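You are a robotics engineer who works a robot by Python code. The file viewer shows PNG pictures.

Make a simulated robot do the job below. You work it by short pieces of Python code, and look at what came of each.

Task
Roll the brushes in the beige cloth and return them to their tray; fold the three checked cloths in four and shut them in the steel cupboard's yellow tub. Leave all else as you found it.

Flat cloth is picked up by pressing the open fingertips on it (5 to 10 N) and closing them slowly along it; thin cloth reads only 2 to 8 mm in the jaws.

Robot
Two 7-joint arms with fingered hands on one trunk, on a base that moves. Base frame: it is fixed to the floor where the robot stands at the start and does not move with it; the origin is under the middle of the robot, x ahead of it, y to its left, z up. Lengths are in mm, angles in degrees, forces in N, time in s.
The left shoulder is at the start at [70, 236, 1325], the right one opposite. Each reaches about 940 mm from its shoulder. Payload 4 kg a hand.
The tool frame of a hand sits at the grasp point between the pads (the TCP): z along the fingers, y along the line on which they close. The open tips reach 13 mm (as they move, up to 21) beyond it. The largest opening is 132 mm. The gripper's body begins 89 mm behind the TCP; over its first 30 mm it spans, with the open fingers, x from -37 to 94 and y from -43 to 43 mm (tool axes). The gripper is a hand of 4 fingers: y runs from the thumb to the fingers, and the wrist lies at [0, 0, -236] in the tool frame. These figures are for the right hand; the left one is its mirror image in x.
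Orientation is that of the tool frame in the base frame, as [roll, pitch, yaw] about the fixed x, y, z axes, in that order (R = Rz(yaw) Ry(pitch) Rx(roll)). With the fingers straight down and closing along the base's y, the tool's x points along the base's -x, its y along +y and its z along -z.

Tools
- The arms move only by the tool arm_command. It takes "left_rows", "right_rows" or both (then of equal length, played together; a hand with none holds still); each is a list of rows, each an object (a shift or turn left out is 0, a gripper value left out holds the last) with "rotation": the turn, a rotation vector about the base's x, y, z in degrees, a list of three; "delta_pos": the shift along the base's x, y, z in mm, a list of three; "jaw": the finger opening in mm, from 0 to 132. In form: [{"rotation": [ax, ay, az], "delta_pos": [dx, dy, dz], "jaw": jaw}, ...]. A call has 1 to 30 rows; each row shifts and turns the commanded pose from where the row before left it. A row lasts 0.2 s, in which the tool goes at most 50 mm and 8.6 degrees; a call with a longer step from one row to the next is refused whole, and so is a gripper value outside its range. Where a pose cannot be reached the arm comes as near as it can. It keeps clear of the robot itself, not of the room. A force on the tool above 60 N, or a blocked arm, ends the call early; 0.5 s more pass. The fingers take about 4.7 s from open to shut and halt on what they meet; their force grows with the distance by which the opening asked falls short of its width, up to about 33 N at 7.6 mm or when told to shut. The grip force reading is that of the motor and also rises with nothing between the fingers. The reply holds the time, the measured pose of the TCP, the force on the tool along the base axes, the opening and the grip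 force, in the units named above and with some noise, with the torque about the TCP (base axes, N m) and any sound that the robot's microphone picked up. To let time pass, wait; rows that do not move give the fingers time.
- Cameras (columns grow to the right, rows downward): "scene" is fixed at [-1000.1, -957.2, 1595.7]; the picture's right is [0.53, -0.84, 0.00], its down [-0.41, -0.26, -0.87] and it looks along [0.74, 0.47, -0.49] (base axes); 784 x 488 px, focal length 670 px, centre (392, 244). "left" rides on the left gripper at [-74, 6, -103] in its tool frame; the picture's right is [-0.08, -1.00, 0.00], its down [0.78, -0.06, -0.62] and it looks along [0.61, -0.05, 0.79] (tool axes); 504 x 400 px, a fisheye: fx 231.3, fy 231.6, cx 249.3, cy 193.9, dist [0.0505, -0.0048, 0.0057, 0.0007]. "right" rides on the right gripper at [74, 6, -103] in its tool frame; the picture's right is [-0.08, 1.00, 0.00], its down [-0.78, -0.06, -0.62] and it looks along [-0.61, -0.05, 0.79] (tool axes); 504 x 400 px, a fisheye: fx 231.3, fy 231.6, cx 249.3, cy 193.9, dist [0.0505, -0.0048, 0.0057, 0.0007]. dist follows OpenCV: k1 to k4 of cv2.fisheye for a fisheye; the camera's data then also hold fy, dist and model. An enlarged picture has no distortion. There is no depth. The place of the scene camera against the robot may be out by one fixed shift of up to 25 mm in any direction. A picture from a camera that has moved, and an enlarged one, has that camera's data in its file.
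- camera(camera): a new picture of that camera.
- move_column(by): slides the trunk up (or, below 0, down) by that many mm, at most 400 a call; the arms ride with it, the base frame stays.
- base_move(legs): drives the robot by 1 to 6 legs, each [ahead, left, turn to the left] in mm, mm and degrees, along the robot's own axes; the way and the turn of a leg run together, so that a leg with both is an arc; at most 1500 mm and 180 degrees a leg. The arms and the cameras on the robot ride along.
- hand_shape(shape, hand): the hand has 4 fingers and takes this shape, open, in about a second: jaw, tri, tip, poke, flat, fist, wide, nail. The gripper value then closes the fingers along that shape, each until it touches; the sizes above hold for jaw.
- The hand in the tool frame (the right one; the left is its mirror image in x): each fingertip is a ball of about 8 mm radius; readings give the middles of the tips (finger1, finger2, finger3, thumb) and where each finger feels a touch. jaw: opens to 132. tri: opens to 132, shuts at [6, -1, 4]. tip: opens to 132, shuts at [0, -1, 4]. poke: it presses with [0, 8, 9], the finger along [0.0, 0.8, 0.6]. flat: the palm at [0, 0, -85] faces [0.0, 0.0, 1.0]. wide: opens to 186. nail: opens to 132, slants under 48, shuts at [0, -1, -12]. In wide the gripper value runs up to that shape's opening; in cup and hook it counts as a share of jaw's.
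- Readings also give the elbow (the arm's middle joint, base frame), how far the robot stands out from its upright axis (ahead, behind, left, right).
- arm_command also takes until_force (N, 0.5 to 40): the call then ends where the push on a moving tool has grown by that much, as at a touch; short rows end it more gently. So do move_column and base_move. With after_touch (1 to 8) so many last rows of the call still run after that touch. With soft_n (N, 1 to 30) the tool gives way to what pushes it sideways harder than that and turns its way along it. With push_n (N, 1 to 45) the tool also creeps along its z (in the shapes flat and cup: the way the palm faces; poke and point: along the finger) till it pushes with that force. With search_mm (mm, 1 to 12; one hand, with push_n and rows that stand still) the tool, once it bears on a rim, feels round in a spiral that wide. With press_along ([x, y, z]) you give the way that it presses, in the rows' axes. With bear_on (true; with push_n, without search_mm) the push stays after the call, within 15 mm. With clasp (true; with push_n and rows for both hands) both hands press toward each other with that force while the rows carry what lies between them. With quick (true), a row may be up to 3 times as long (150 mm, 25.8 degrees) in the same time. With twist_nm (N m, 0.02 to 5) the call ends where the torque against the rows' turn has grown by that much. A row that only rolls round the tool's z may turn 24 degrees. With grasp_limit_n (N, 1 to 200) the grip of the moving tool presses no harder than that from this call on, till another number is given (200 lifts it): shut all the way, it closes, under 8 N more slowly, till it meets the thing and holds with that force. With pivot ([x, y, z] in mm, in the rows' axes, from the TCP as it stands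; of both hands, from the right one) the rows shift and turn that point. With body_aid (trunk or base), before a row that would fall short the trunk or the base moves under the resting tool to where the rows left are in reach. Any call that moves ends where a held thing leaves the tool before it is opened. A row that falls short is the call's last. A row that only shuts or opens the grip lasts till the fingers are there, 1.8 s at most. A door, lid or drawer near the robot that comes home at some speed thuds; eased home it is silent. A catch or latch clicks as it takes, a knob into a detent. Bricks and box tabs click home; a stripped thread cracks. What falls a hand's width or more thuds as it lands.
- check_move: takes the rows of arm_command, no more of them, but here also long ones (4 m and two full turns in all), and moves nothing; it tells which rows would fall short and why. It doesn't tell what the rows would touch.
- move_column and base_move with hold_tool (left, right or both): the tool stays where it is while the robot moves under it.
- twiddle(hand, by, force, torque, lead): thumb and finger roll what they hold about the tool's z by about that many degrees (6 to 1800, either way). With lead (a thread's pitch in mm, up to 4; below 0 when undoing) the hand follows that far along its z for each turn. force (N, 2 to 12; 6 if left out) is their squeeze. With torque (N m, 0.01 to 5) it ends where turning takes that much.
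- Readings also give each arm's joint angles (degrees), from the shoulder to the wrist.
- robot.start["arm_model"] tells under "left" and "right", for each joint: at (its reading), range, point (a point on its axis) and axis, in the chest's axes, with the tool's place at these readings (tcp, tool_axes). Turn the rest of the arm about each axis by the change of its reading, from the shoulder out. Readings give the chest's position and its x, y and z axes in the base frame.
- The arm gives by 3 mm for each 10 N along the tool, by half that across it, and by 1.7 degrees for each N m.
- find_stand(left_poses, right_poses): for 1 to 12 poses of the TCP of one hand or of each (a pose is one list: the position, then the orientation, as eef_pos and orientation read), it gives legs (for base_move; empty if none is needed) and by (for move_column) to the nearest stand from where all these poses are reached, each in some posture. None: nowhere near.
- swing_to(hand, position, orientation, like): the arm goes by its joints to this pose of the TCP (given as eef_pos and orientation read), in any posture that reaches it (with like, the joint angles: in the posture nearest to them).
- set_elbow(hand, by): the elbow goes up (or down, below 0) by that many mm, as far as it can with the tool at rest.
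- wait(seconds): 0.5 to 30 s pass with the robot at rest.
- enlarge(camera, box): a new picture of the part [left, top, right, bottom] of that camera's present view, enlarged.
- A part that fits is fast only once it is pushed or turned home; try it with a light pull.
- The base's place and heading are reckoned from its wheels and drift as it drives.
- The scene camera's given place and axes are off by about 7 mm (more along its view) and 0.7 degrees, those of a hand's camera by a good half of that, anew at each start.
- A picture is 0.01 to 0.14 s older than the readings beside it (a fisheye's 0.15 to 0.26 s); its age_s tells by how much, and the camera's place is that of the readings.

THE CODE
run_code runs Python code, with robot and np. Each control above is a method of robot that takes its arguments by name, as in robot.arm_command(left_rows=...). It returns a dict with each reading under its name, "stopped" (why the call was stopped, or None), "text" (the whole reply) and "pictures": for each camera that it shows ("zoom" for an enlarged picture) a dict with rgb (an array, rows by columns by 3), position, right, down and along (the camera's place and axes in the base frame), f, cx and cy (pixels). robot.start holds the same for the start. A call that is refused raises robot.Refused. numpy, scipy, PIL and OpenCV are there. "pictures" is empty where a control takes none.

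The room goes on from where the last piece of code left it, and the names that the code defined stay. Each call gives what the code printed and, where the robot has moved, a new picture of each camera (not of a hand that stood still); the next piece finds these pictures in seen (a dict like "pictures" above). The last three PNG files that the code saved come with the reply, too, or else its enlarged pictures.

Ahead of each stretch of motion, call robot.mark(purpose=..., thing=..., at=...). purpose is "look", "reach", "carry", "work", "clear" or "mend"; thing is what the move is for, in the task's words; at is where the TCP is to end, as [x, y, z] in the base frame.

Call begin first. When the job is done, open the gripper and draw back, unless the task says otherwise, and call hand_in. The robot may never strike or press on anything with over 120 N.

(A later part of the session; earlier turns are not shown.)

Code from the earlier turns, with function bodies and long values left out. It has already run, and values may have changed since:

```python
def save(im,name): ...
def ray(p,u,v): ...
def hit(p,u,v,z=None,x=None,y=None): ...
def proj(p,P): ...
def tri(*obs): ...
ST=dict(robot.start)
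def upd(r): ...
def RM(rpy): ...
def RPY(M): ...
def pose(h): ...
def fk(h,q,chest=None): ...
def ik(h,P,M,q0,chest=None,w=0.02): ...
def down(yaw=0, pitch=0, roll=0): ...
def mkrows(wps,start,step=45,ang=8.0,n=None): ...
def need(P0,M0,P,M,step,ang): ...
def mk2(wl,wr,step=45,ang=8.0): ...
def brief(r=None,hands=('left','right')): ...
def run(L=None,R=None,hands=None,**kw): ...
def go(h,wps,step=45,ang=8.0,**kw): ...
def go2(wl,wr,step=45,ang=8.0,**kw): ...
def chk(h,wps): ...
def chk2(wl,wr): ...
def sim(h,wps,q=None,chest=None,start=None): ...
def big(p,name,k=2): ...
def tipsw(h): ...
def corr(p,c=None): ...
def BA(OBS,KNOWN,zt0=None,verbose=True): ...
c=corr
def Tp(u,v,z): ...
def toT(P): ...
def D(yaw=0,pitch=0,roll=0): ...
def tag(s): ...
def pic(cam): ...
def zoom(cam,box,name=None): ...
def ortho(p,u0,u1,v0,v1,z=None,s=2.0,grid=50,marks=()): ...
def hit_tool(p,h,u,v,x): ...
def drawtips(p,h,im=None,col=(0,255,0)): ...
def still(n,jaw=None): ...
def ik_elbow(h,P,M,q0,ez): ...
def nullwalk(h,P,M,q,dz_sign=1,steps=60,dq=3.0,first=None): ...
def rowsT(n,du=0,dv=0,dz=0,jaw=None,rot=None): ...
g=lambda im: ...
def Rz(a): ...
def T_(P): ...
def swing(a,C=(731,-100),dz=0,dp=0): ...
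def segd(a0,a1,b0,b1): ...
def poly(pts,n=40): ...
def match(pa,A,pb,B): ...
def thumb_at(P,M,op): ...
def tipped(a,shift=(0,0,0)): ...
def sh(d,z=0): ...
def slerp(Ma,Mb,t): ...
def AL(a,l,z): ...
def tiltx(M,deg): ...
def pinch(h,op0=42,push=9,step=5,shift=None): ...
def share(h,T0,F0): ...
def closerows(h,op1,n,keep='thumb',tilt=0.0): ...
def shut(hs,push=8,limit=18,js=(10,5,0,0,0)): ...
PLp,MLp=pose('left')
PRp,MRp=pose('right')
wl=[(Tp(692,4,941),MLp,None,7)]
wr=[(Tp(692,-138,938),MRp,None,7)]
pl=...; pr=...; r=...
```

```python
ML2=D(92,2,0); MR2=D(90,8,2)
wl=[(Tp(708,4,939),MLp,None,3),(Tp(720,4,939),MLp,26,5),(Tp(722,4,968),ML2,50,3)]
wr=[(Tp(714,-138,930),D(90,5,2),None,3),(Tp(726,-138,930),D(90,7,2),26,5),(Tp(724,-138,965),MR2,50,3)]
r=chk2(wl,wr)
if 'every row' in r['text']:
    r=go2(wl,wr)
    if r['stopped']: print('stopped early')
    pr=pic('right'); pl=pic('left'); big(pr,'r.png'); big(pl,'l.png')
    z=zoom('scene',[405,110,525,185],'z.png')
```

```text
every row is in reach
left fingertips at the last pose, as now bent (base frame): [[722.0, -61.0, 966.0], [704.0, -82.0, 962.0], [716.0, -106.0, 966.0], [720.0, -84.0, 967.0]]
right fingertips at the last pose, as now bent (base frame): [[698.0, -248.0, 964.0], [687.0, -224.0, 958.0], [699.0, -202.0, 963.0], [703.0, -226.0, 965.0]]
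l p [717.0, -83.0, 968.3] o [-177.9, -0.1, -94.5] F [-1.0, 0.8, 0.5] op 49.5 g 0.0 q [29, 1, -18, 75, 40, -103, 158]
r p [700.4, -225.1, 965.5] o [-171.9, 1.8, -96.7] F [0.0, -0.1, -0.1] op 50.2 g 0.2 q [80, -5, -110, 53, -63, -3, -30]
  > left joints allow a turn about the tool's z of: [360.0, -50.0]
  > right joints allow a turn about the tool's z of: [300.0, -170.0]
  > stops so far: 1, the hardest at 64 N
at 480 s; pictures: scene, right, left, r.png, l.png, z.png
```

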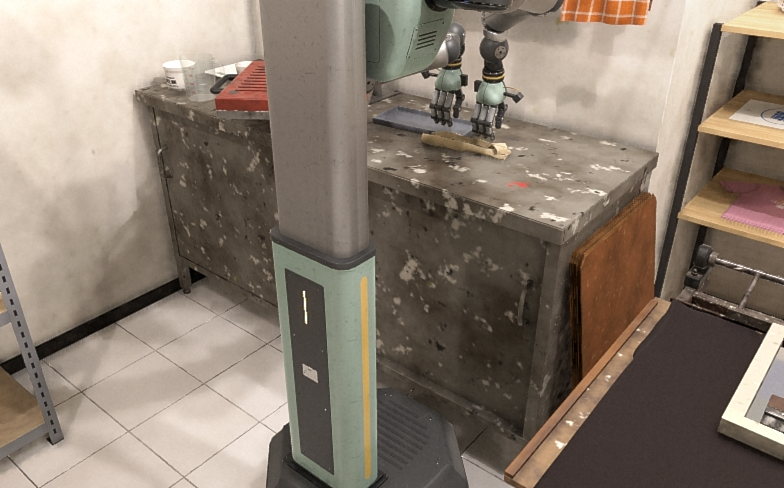

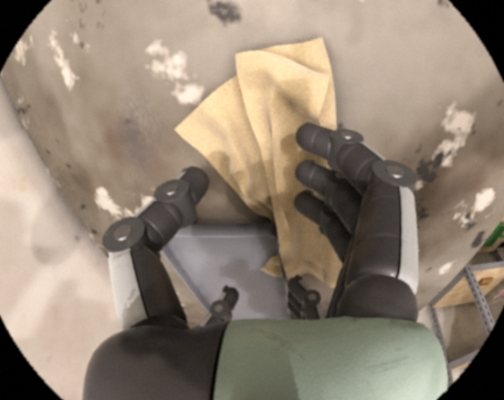

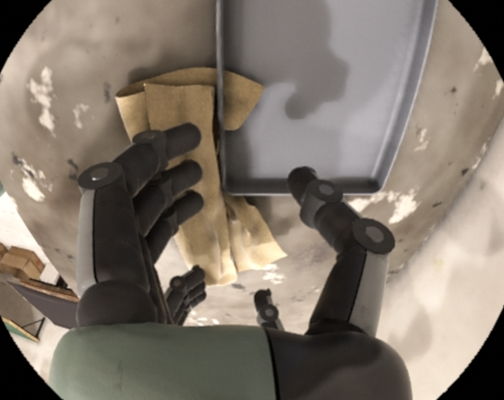

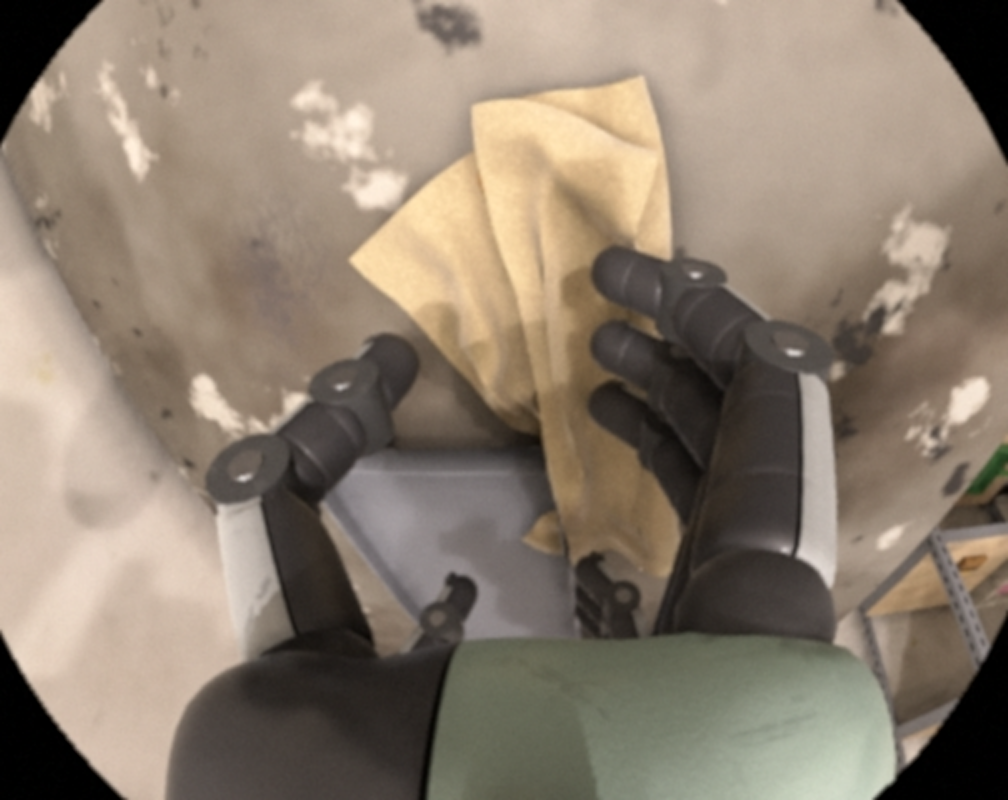

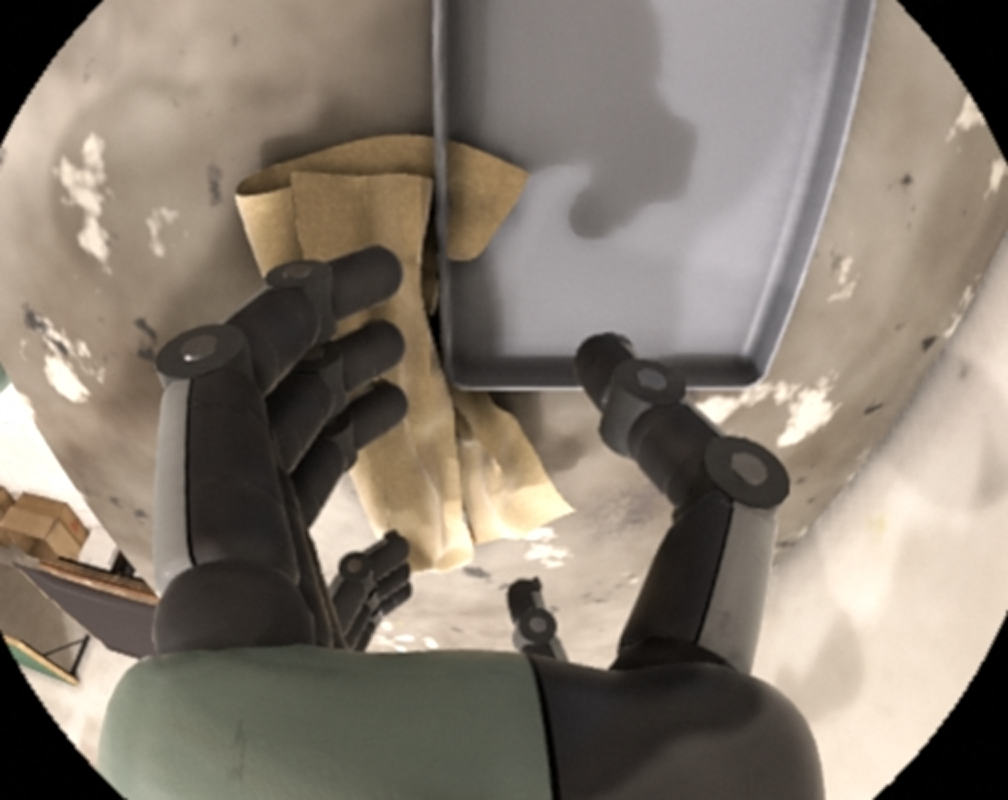

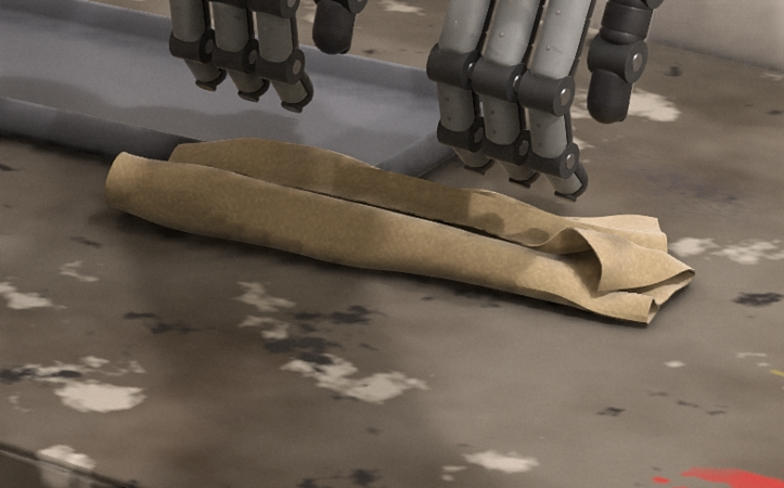

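```python
pl=pic('left'); pr=pic('right')
big(pl,'l.png'); big(pr,'r.png')
z=zoom('scene',[405,110,525,185],'z.png')
```

```text
at 485 s; pictures: l.png, r.png, z.png
```

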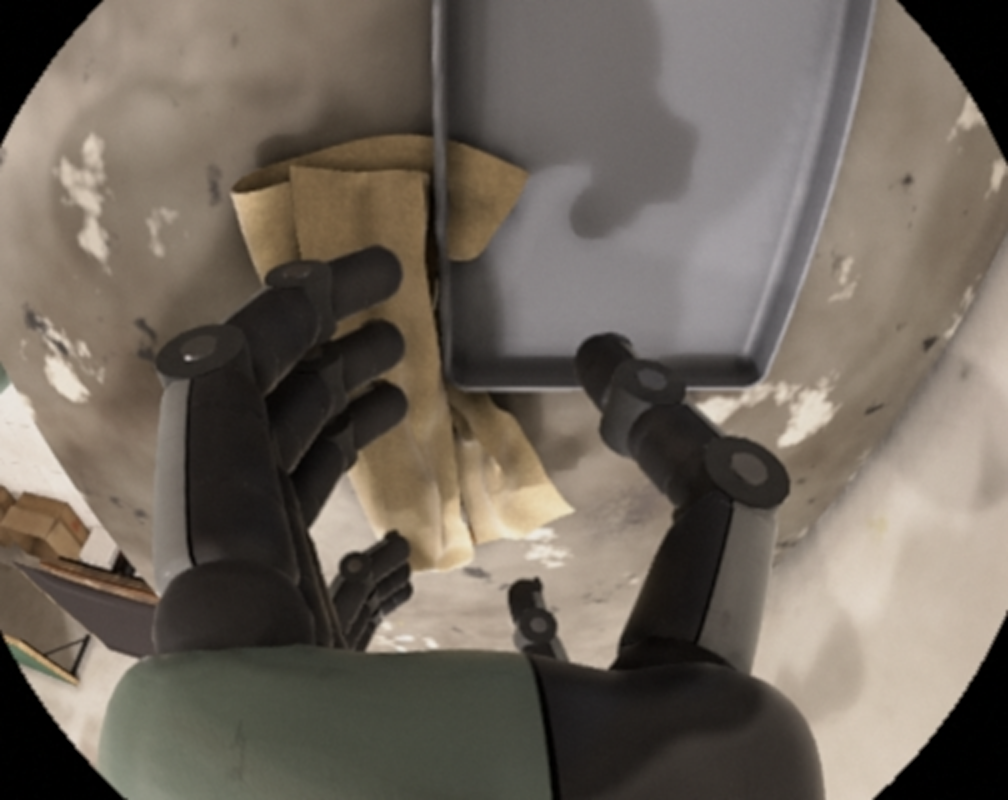

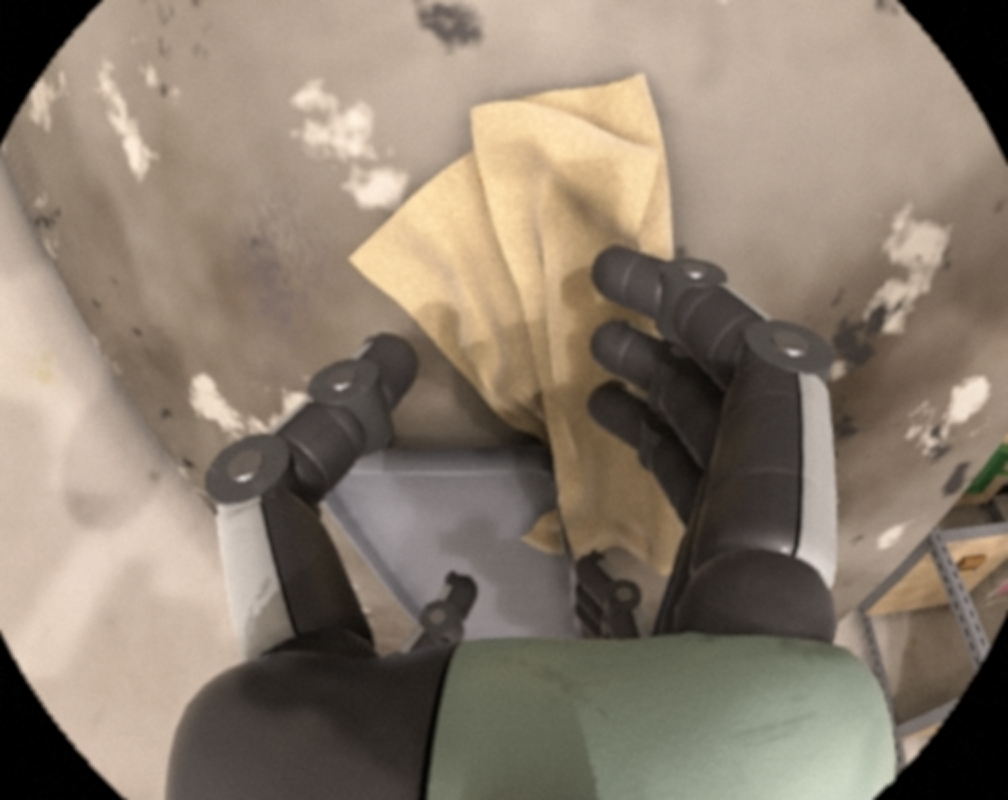

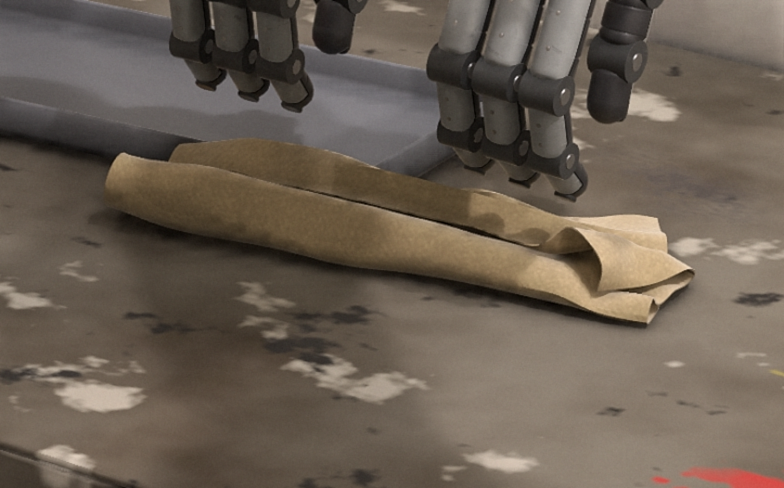

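```python
a=ortho(pl,590,830,-240,120,z=912,s=2.5)
b=ortho(pr,590,830,-240,120,z=912,s=2.5)
ps=pic('scene')
cc=ortho(z,590,830,-240,120,z=912,s=2.5)
save(a,'a.png');save(b,'b.png');save(cc,'c.png')
print(ST.keys())
print(robot.start['text'][:3000])
```

```text
dict_keys(['stopped', 'text', 'time_s', 'left_eef_pos', 'left_orientation', 'left_wrist_force', 'left_torque', 'left_opening', 'left_gripper_force', 'left_shape', 'left_fingertips', 'left_joint angles', 'left_elbow', 'right_eef_pos', 'right_orientation', 'right_wrist_force', 'right_torque', 'right_opening', 'right_gripper_force', 'right_shape', 'right_fingertips', 'right_joint angles', 'right_elbow', 'trunk travel left (down, up)', 'robot x, y, heading', 'stands out', 'chest position', 'chest axes', 'pictures', 'arm_model', 'stops so far', 'the left hand was carried 21.0 mm aside', "left joints allow a turn about the tool's z of", "right joints allow a turn about the tool's z of", 'stopped in row 8 (left hand)', 'left_mean force', 'left_touch', 'right_mean force', 'stopped in row 7 (left hand)', 'stopped in row 4 (left hand)', 'stopped in row 5 (left hand)', 'left hand out of reach, approached as far as the arm can', 'stopped in row 6 (left hand)', 'stopped in row 2 (left hand)', 'right_still pressing with', 'right hand out of reach, approached as far as the arm can', 'the right forearm leant on something, up to 18 N', 'stopped in row 8 (right hand)', 'stopped in row 9 (right hand)', 'right_touch', 'stopped in row 7 (right hand)', 'stopped in row 5 (right hand)', 'stopped in row 11 (right hand)', 'stopped in row 2 (right hand)', 'stopped in row 3 (right hand)', 'stopped in row 12 (right hand)', 'stopped in row 4 (right hand)'])
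time_s: 0.0
left_eef_pos: [335.1, 39.2, 676.5]
left_orientation: [-179.9, 0.0, -179.8]
left_wrist_force: [0.0, 0.0, 0.0]
left_torque: [0.0, 0.0, 0.0]
left_opening: 131.8
left_gripper_force: 0.2
left_shape: jaw
left_fingertips: [[-23.2, 74.0, 4.9], [-0.2, 73.4, 5.4], [23.3, 73.4, 4.9], [-0.1, -76.2, 4.1]]
left_joint angles: [-7.8, 5.4, -36.5, 94.4, 3.0, -84.8, 124.0]
left_elbow: [47.9, 249.9, 976.9]
right_eef_pos: [314.8, -265.3, 663.2]
right_orientation: [179.8, 0.2, -179.9]
right_wrist_force: [0.0, 0.0, 0.0]
right_torque: [0.0, 0.0, 0.0]
right_opening: 132.0
right_gripper_force: 0.1
right_shape: jaw
right_fingertips: [[23.1, 73.7, 5.2], [0.5, 74.4, 5.5], [-22.7, 73.9, 4.5], [-0.2, -75.2, 4.2]]
right_joint angles: [-7.6, 34.3, -21.7, 97.4, -64.4, -58.6, 0.3]
right_elbow: [59.8, -420.9, 1029.8]
trunk travel left (down, up): [-804.0, 136.0]
robot x, y, heading: [0.3, -0.4, 0.3]
stands out: [430.0, 290.0, 320.0, 500.0]
chest position: [2.0, -1.4, 1324.3]
chest axes: [[1.0, 0.0, -0.0015], [0.0, 1.0, 0.001], [0.0015, -0.001, 1.0]]
at 488 s; pictures: a.png, b.png, c.png
```

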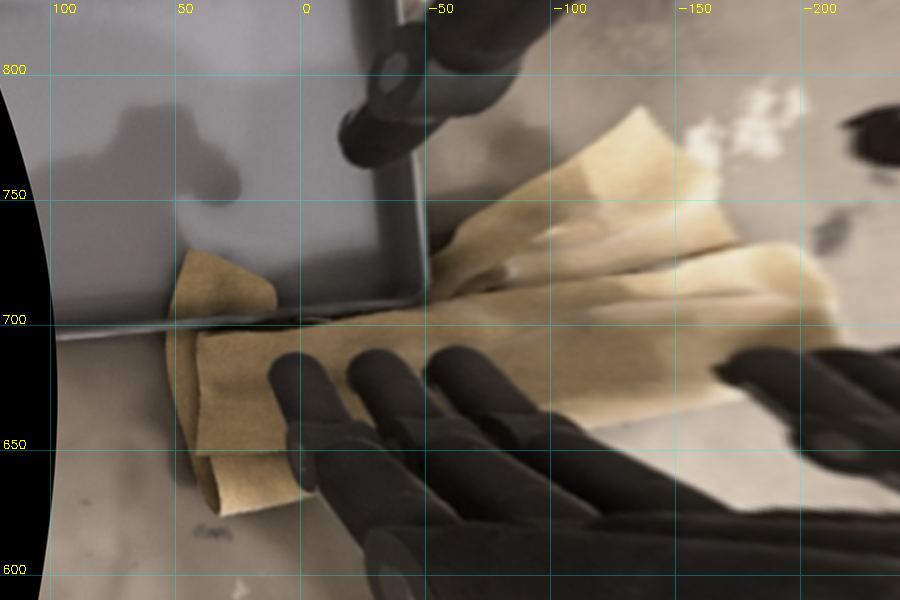

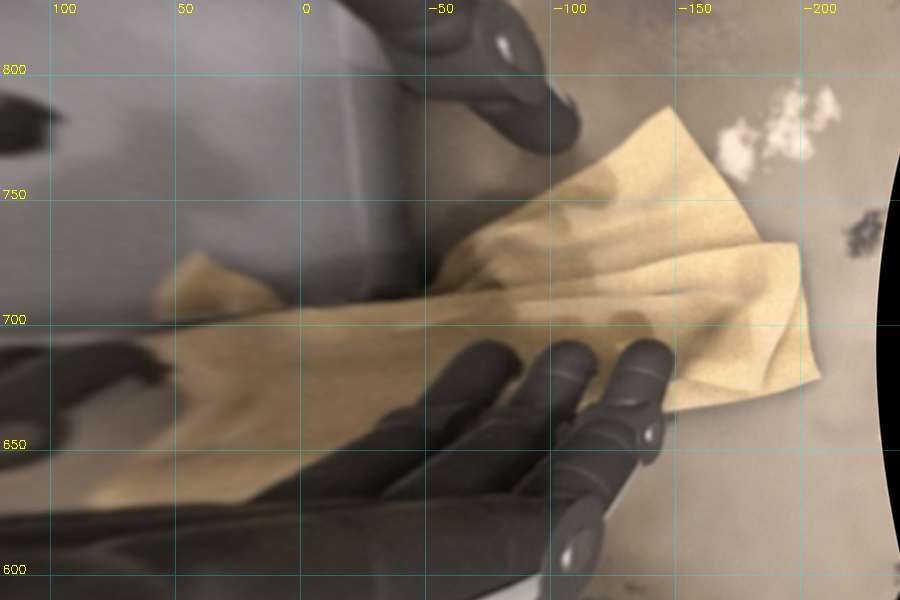

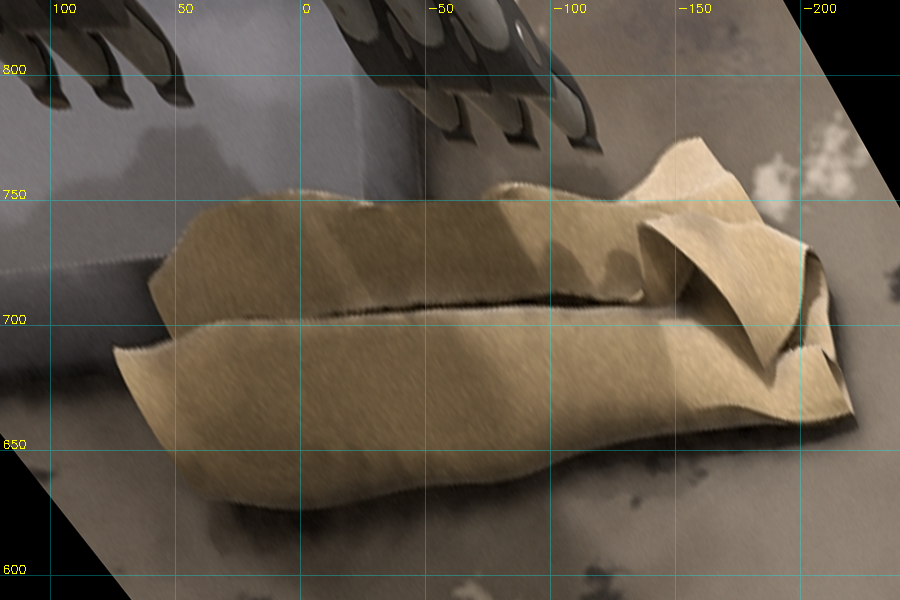

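```python
import linecache
print(go.__code__.co_filename, closerows.__code__.co_filename)
fn=closerows.__code__.co_filename
import re
pat=re.sub(r'\d+',r'(\\d+)',re.escape(fn))
ks=[k for k in linecache.cache if re.fullmatch(pat,k)]
print(len(ks))
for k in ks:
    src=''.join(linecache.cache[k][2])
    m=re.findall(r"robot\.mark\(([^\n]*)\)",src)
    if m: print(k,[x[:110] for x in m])
print(ST['stops so far'])
```

```text
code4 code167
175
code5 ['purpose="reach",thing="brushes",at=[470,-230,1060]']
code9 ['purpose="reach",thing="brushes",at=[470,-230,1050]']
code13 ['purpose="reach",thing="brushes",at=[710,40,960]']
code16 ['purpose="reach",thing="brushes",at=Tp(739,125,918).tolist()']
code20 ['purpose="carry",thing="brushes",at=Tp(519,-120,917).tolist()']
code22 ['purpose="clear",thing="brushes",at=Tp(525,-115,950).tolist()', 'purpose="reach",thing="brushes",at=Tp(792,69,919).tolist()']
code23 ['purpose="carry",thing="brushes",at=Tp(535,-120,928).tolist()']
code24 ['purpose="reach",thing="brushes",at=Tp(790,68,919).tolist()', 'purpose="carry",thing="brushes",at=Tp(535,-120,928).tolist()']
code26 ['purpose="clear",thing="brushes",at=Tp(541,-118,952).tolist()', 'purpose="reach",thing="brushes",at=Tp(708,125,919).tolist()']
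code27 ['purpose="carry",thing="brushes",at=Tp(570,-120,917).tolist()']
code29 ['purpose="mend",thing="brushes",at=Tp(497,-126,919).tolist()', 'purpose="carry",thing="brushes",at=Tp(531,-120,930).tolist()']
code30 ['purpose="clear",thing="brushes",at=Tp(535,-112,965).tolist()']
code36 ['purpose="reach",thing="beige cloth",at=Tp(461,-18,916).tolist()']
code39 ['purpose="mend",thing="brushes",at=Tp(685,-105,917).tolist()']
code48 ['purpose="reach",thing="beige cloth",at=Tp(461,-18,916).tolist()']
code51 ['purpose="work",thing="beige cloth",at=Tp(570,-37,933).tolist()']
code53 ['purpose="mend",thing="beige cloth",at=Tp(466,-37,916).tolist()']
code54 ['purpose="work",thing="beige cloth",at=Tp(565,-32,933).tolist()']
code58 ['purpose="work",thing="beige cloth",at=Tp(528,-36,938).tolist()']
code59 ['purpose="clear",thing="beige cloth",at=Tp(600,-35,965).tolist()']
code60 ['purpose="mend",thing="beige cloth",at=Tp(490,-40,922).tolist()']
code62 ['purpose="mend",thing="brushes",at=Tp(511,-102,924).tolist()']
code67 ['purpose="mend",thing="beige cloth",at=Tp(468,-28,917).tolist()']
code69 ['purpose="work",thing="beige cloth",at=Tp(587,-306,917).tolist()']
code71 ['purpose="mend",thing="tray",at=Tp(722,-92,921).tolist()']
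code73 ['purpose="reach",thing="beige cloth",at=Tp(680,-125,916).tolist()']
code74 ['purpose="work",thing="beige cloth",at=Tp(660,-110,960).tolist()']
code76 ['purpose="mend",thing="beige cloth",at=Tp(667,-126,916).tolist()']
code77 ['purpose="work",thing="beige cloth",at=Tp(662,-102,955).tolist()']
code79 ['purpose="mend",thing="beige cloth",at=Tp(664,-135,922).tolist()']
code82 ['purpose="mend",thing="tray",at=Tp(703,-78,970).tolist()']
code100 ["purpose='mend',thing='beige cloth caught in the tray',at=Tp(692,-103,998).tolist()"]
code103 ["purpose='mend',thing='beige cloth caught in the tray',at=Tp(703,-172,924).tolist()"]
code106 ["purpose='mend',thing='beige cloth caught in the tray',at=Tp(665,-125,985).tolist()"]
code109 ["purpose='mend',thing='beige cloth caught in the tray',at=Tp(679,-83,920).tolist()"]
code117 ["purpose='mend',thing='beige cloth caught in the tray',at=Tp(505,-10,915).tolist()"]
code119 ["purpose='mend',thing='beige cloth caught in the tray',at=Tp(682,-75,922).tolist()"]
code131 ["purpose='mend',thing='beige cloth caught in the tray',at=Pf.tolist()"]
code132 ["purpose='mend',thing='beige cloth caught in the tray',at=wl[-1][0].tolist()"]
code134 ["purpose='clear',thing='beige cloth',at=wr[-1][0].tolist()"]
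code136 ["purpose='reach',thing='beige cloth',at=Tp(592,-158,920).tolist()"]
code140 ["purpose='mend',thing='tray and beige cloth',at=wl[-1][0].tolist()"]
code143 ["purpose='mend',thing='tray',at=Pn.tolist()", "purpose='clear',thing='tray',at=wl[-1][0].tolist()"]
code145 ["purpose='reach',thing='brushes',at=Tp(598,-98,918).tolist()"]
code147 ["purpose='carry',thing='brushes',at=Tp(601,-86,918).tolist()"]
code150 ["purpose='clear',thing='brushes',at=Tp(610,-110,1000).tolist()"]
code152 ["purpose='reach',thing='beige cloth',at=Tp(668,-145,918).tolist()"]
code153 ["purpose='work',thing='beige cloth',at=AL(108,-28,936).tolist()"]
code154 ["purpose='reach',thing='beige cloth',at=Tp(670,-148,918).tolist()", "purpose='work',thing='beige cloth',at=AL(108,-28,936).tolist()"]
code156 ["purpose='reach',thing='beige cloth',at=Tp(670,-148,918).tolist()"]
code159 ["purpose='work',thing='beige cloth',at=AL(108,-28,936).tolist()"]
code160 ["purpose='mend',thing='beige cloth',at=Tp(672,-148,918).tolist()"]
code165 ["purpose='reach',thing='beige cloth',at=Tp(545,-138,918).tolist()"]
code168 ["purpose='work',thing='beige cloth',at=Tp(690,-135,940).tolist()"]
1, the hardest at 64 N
at 488 s; pictures: none, as the robot has not moved
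```

```python
z1=zoom('left',[95,50,275,190],'z1.png')
z2=zoom('right',[165,25,355,175],'z2.png')
z3=zoom('scene',[415,122,475,160],'z3.png')
print(z1['rgb'].shape,z2['rgb'].shape,z3['rgb'].shape)
print(T_(z1['position']),T_(z2['position']),T_(z3['position']))
print([T_(p) for p in tipsw('left')],[T_(p) for p in tipsw('right')])
```

```text
(504, 504, 3) (504, 504, 3) (488, 784, 3)
[ 709.6   77.7 1071.6] [ 701.6 -215.8 1063.7] [ -877.9 -1070.4  1595.7]
[array([687.6,  25.3, 962.2]), array([688.4,   2.2, 962.2]), array([690.8, -20.7, 961.2]), array([755.6,   4.9, 965.5])] [array([ 690.4, -161.5,  956. ]), array([ 690.4, -138.6,  956.4]), array([ 690.4, -115.8,  956.9]), array([ 757.9, -139.9,  967.8])]
at 493 s; pictures: z1.png, z2.png, z3.png
```

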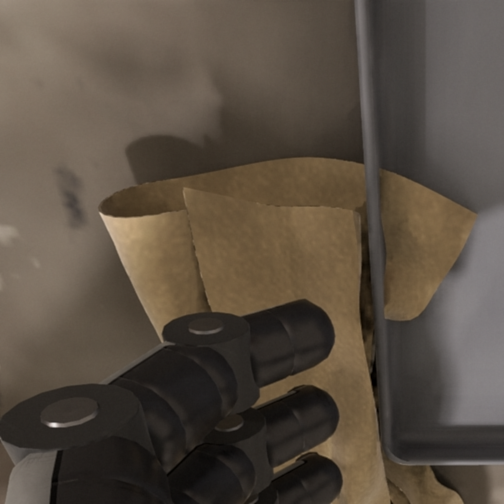

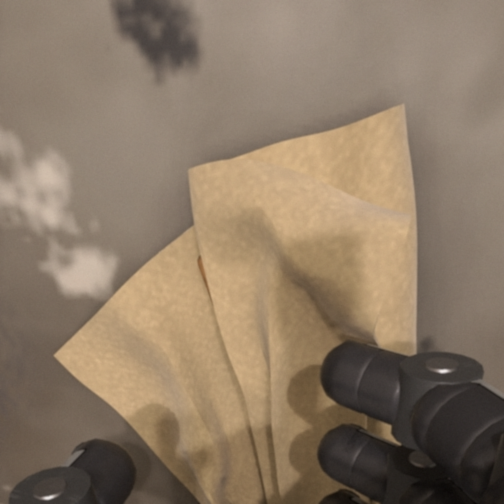

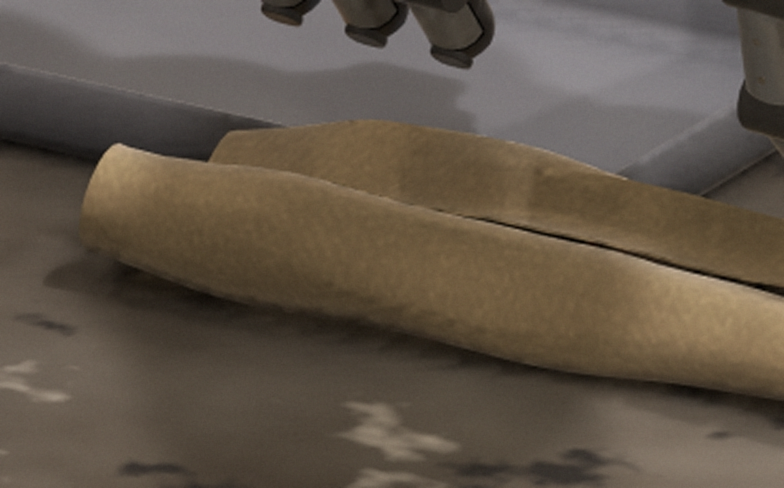

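```python
z4=zoom('scene',[465,135,520,172],'z4.png')
for nm,a,b in [('apexL',(357,211),(228,132)),('foldtopL',(101,211),(118,144)),('hemcornerL',(185,187),(205,166))]:
    P,res=tri((c(z1),*a),(c(z3),*b)); print(nm,T_(P),res)
for zz in (910,915,920,925,930,935):
    print(zz,T_(hit(c(z1),185,187,z=zz)),T_(hit(c(z1),357,211,z=zz)),T_(hit(c(z1),101,211,z=zz)),'|',T_(hit(c(z2),200,265,z=zz)))
z5=zoom('left',[205,95,245,175],'z5.png')
z6=zoom('left',[170,185,300,300],'z6.png')
```

```text
apexL [696.1  44.5 921.3] [2.0, 2.0]
foldtopL [638.2  37.8 936. ] [1.5, 1.5]
hemcornerL [659.2  37.4 925.5] [8.7, 8.7]
910 [648.   40.9 910. ] [696.3  40.3 910. ] [623.1  31.8 910. ] | [ 731.8 -173.9  910. ]
915 [650.   42.1 915. ] [696.8  41.5 915. ] [625.7  33.2 915. ] | [ 730.8 -175.3  915. ]
920 [651.9  43.2 920. ] [697.2  42.7 920. ] [628.5  34.6 920. ] | [ 729.8 -176.6  920. ]
925 [653.9  44.3 925. ] [697.7  43.7 925. ] [631.2  36.  925. ] | [ 728.8 -177.8  925. ]
930 [655.8  45.4 930. ] [698.2  44.9 930. ] [633.9  37.4 930. ] | [ 727.9 -179.2  930. ]
935 [657.8  46.6 935. ] [698.6  46.1 935. ] [636.7  38.8 935. ] | [ 726.8 -180.4  935. ]
at 498 s; pictures: z4.png, z5.png, z6.png
```

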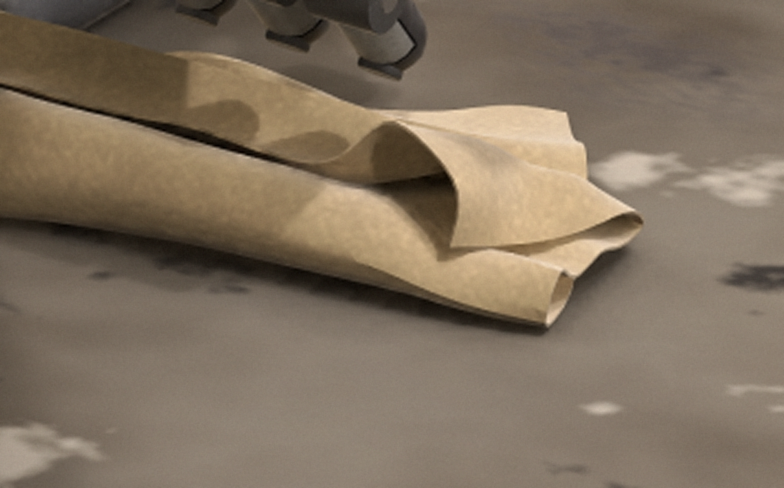

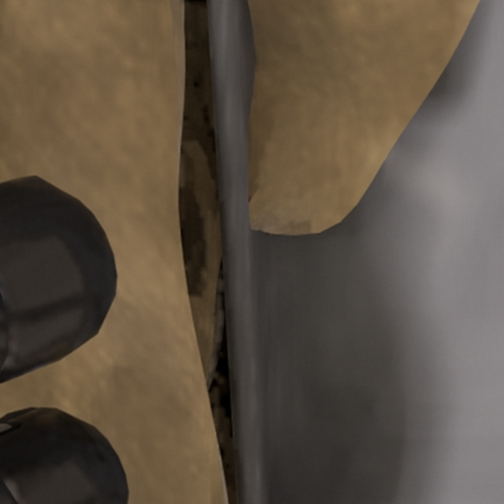

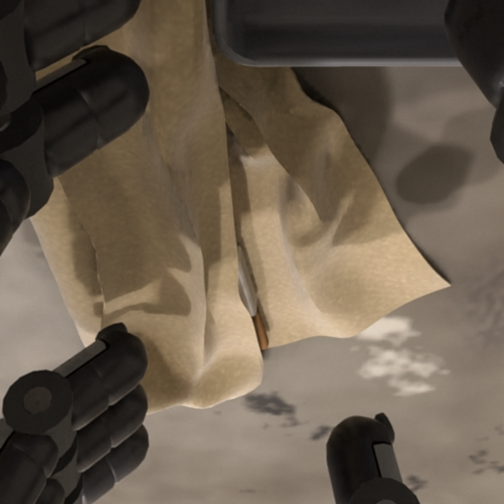

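```python
for nm,a,b in [('cornerR',(412,215),(450,247)),('apexR',(190,169),(642,220)),('foldR',(404,104),(570,275)),('arch',(372,338),(395,120)),('E',(54,356),(566,112))]:
    P,res=tri((c(z2),*a),(c(z4),*b)); print(nm,T_(P),res)
# hem edge: left camera points vs scene edge
def edge3(pA,ptsA,pB,ptsB):
    ptsB=np.array(ptsB,float); tt=np.linspace(0,len(ptsB)-1,200)
    B=np.stack([np.interp(tt,range(len(ptsB)),ptsB[:,i]) for i in (0,1)],1)
    for a in ptsA:
        best=min(((tri((c(pA),*a),(c(pB),*b))) for b in B),key=lambda x:x[1][0])
        print(a,T_(best[0]),best[1])
edge3(z6,[(62,185),(85,230),(100,270),(100,300)],z4,[(0,82),(100,108),(200,135),(300,163),(335,160),(365,132),(395,120)])
edge3(z1,[(195,250),(208,305)],z3,[(205,166),(330,185),(430,208),(530,228),(630,250),(783,287)])
for zz in (910,):
    print('brush',T_(hit(c(z6),241,245,z=zz)),T_(hit(c(z6),264,348,z=zz)))
print(ST['left_fingertips'],ST['right_fingertips'])
```

```text
cornerR [ 674.8 -187.9  918.9] [2.4, 2.4]
apexR [ 733.1 -200.6  909.8] [2.6, 2.6]
foldR [ 680.7 -211.8  916.8] [4.0, 4.0]
arch [ 684.3 -165.8  940. ] [3.5, 3.5]
E [ 792.2 -146.7  904.6] [3.0, 3.0]
(62, 185) [673.1 -81.4 928.8] [0.0, 0.0]
(85, 230) [ 677.5 -100.4  927.1] [0.0, 0.0]
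(100, 270) [ 680.6 -119.3  925.8] [0.0, 0.0]
(100, 300) [ 680.1 -133.4  925.9] [0.0, 0.0]
(195, 250) [656.2  27.6 927.9] [2.5, 2.5]
(208, 305) [656.4  15.1 929.5] [0.0, 0.0]
brush [ 720.4 -124.8  910. ] [ 732.4 -180.3  910. ]
[[-23.0, 33.4, 4.8], [0.1, 33.6, 4.9], [23.1, 32.2, 6.0], [0.3, -33.7, 4.0]] [[22.4, 33.0, 4.2], [-0.6, 32.9, 4.5], [-23.4, 32.9, 4.8], [0.6, -35.5, 2.7]]
at 498 s; pictures: none, as the robot has not moved
```

```python
def fing_at(P,M,op): return P-M@np.array([0,op/2+8.5,4.8])
Ms=D(100,15,0)
def wl_(u,v,z,n): return (fing_at(Tp(u,v,z),Ms,50),Ms,None,n)
wl=[wl_(644,-8,946,4),wl_(643,-8,922,3),wl_(654,-6,925,2),wl_(666,-4,929,2)]
wr=[wl_(666,-152,946,4),wl_(667,-152,921,3),wl_(679,-150,924,2),wl_(692,-148,929,2)]
wl2=[wl_(697,1,936,4),wl_(745,9,936,5)]
wr2=[wl_(725,-142,935,4),wl_(778,-134,928,5)]
r=chk2(wl+wl2,wr+wr2)
if 'every row' in r['text']:
    robot.mark(purpose='work',thing='beige cloth',at=wr2[-1][0].tolist())
    r=go2(wl,wr,until_force=5)
    print([T_(p) for p in tipsw('left')],[T_(p) for p in tipsw('right')])
    z=zoom('scene',[405,110,525,185],'z.png')
    z1=zoom('left',[80,60,280,260],'z1.png')
    z2=zoom('right',[200,60,400,260],'z2.png')
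```

```text
every row is in reach
left fingertips at the last pose, as now bent (base frame): [[741.0, -58.0, 935.0], [742.0, -81.0, 936.0], [743.0, -104.0, 937.0], [806.0, -78.0, 954.0]]
right fingertips at the last pose, as now bent (base frame): [[758.0, -249.0, 929.0], [756.0, -227.0, 928.0], [755.0, -204.0, 927.0], [822.0, -222.0, 947.0]]
l p [692.2, -82.0, 941.3] o [-165.1, -2.3, -87.2] F [0.0, 0.0, 0.5] op 49.8 g 0.0 q [16, -2, -16, 88, 52, -88, 154]
r p [700.5, -227.6, 942.6] o [-165.7, -2.2, -87.3] F [-0.2, -0.1, 0.0] op 50.5 g 0.1 q [79, -4, -114, 58, -58, -10, -35]
  > left joints allow a turn about the tool's z of: [360.0, -50.0]
  > right joints allow a turn about the tool's z of: [340.0, -160.0]
  > stops so far: 1, the hardest at 64 N
[array([662.7,  18.7, 927.2]), array([666.4,  -4.1, 927.9]), array([671.9, -26.5, 928.2]), array([730.2,   7.3, 946.1])] [array([ 696.1, -169.5,  931.2]), array([ 692.4, -146.8,  930.1]), array([ 688.7, -124.3,  928.9]), array([ 757.4, -136.3,  948.8])]
at 506 s; pictures: scene, right, left, z.png, z1.png, z2.png
```

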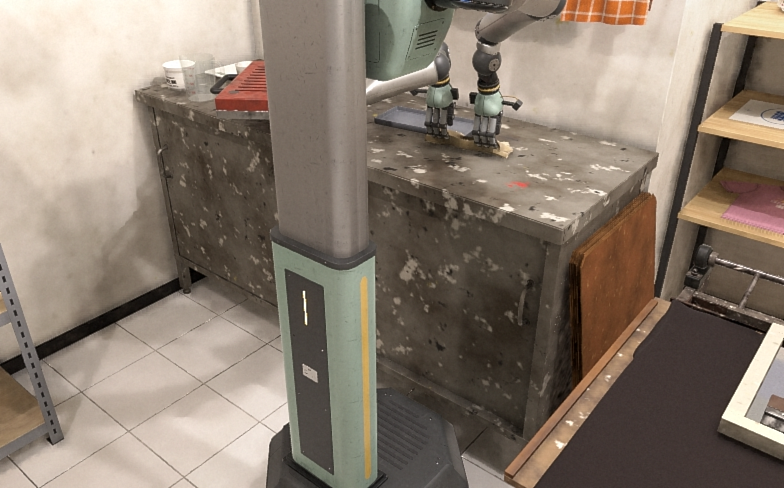

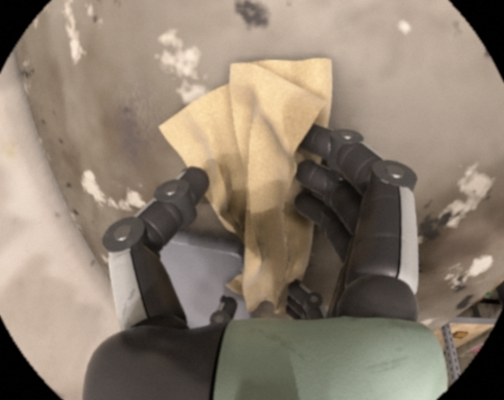

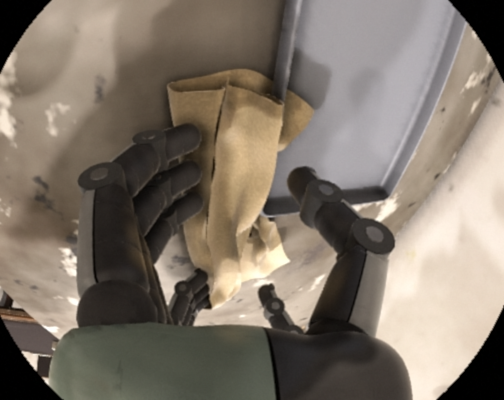

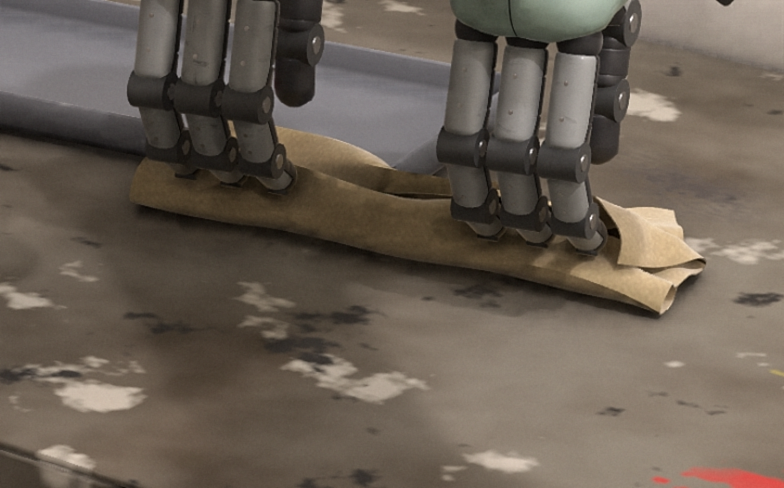

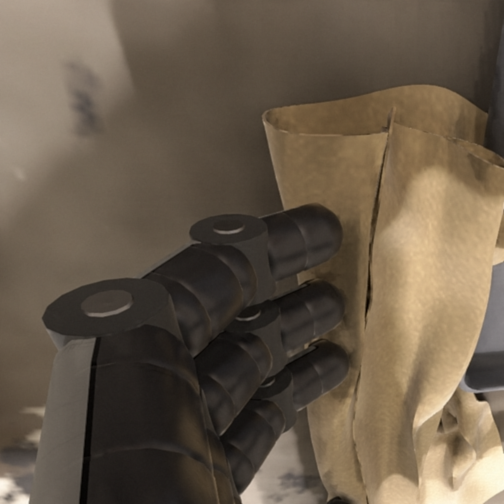

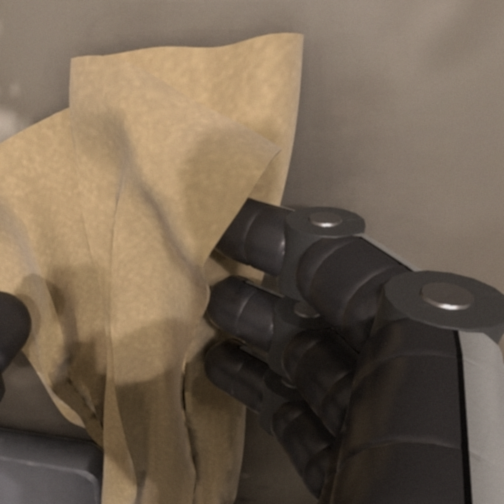

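```python
wl2=[wl_(684,-1,929.5,3),wl_(698,1,933,3),wl_(722,5,934,4)]
wr2=[wl_(706,-146,931,3),wl_(722,-143,935,3),wl_(746,-139,934,4)]
r=go2(wl2,wr2,until_force=5)
print([T_(p) for p in tipsw('left')],[T_(p) for p in tipsw('right')])
z=zoom('scene',[405,110,525,185],'z.png')
z1=zoom('left',[80,60,300,280],'z1.png')
z2=zoom('right',[200,50,420,270],'z2.png')
```

```text
l p [748.4, -79.9, 947.8] o [-165.0, -2.9, -87.3] F [0.0, 0.0, 0.7] op 49.5 g 0.1 q [24, -6, -8, 76, 47, -84, 152]
r p [755.1, -225.3, 947.2] o [-164.9, -2.8, -86.8] F [-0.5, 0.2, 1.4] op 50.5 g 0.1 q [77, -14, -118, 35, -56, 0, -45]
  > left joints allow a turn about the tool's z of: [360.0, -40.0]
  > right joints allow a turn about the tool's z of: [330.0, -150.0]
  > stops so far: 1, the hardest at 64 N
[array([718.3,  27.4, 933.4]), array([722. ,   4.6, 934.4]), array([727.4, -17.8, 934.9]), array([785.7,  16.1, 952.7])] [array([ 750.4, -161. ,  935.7]), array([ 746.6, -138.3,  934.3]), array([ 742.5, -116.5,  931.2]), array([ 811.2, -127.1,  953.9])]
at 510 s; pictures: scene, right, left, z.png, z1.png, z2.png
```

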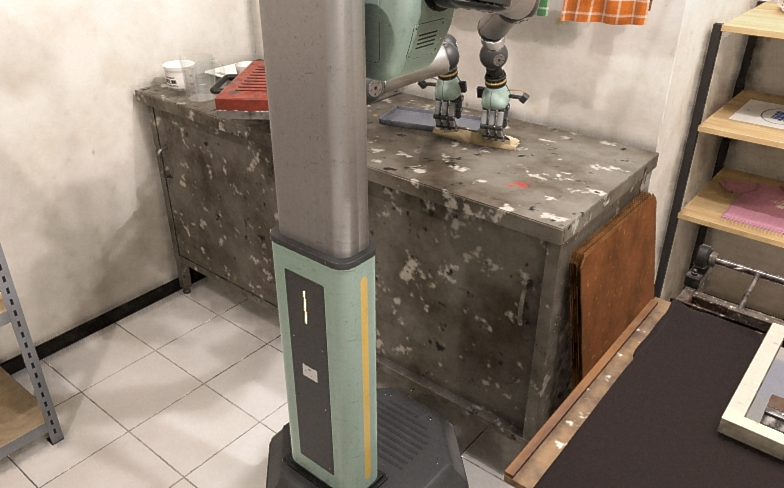

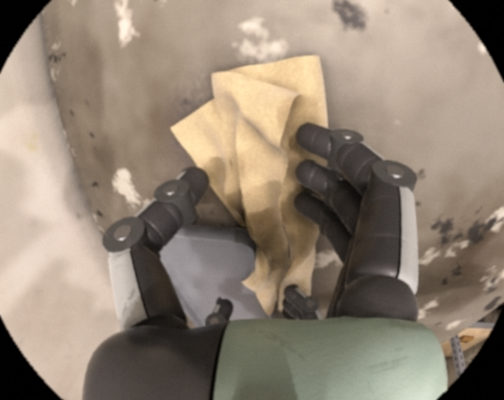

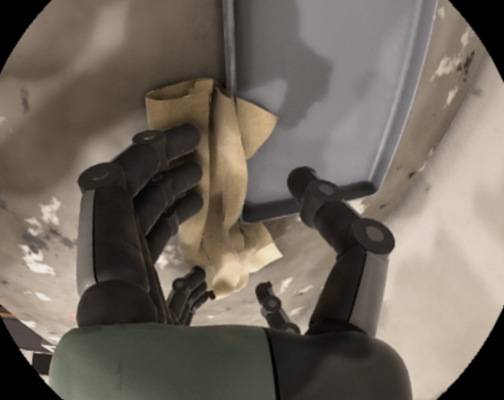

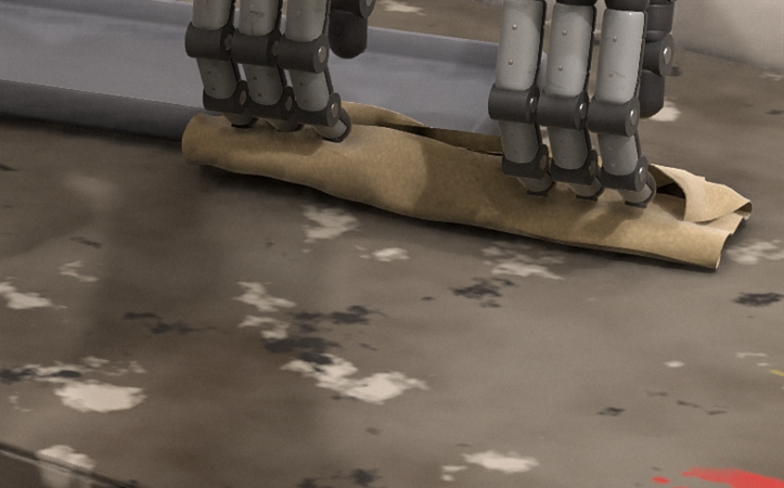

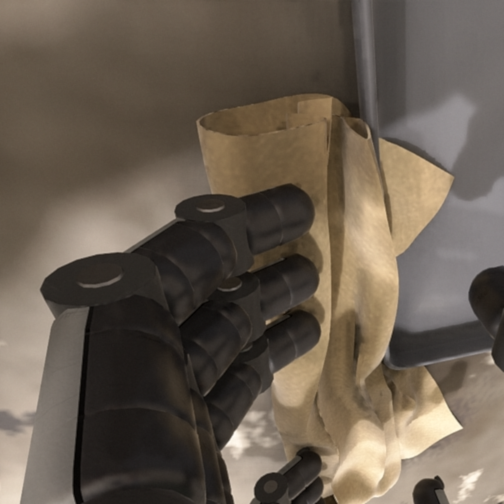

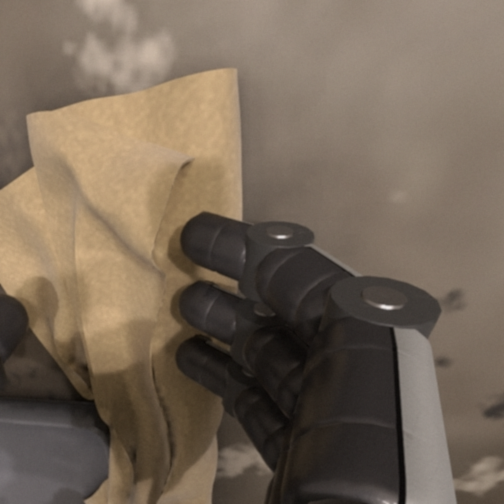

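```python
pl=pic('left'); pr=pic('right')
orig=[(649,265),(800,294),(696,-42),(842,-22)]
save(ortho(pl,640,920,-240,200,z=921,s=2.2,marks=orig+[T_(p) for p in tipsw('left')]),'a.png')
save(ortho(pr,640,920,-240,200,z=918,s=2.2,marks=orig+[T_(p) for p in tipsw('right')]),'b.png')
z=zoom('scene',[370,90,540,190],'z.png')
```

```text
at 510 s; pictures: a.png, b.png, z.png
```

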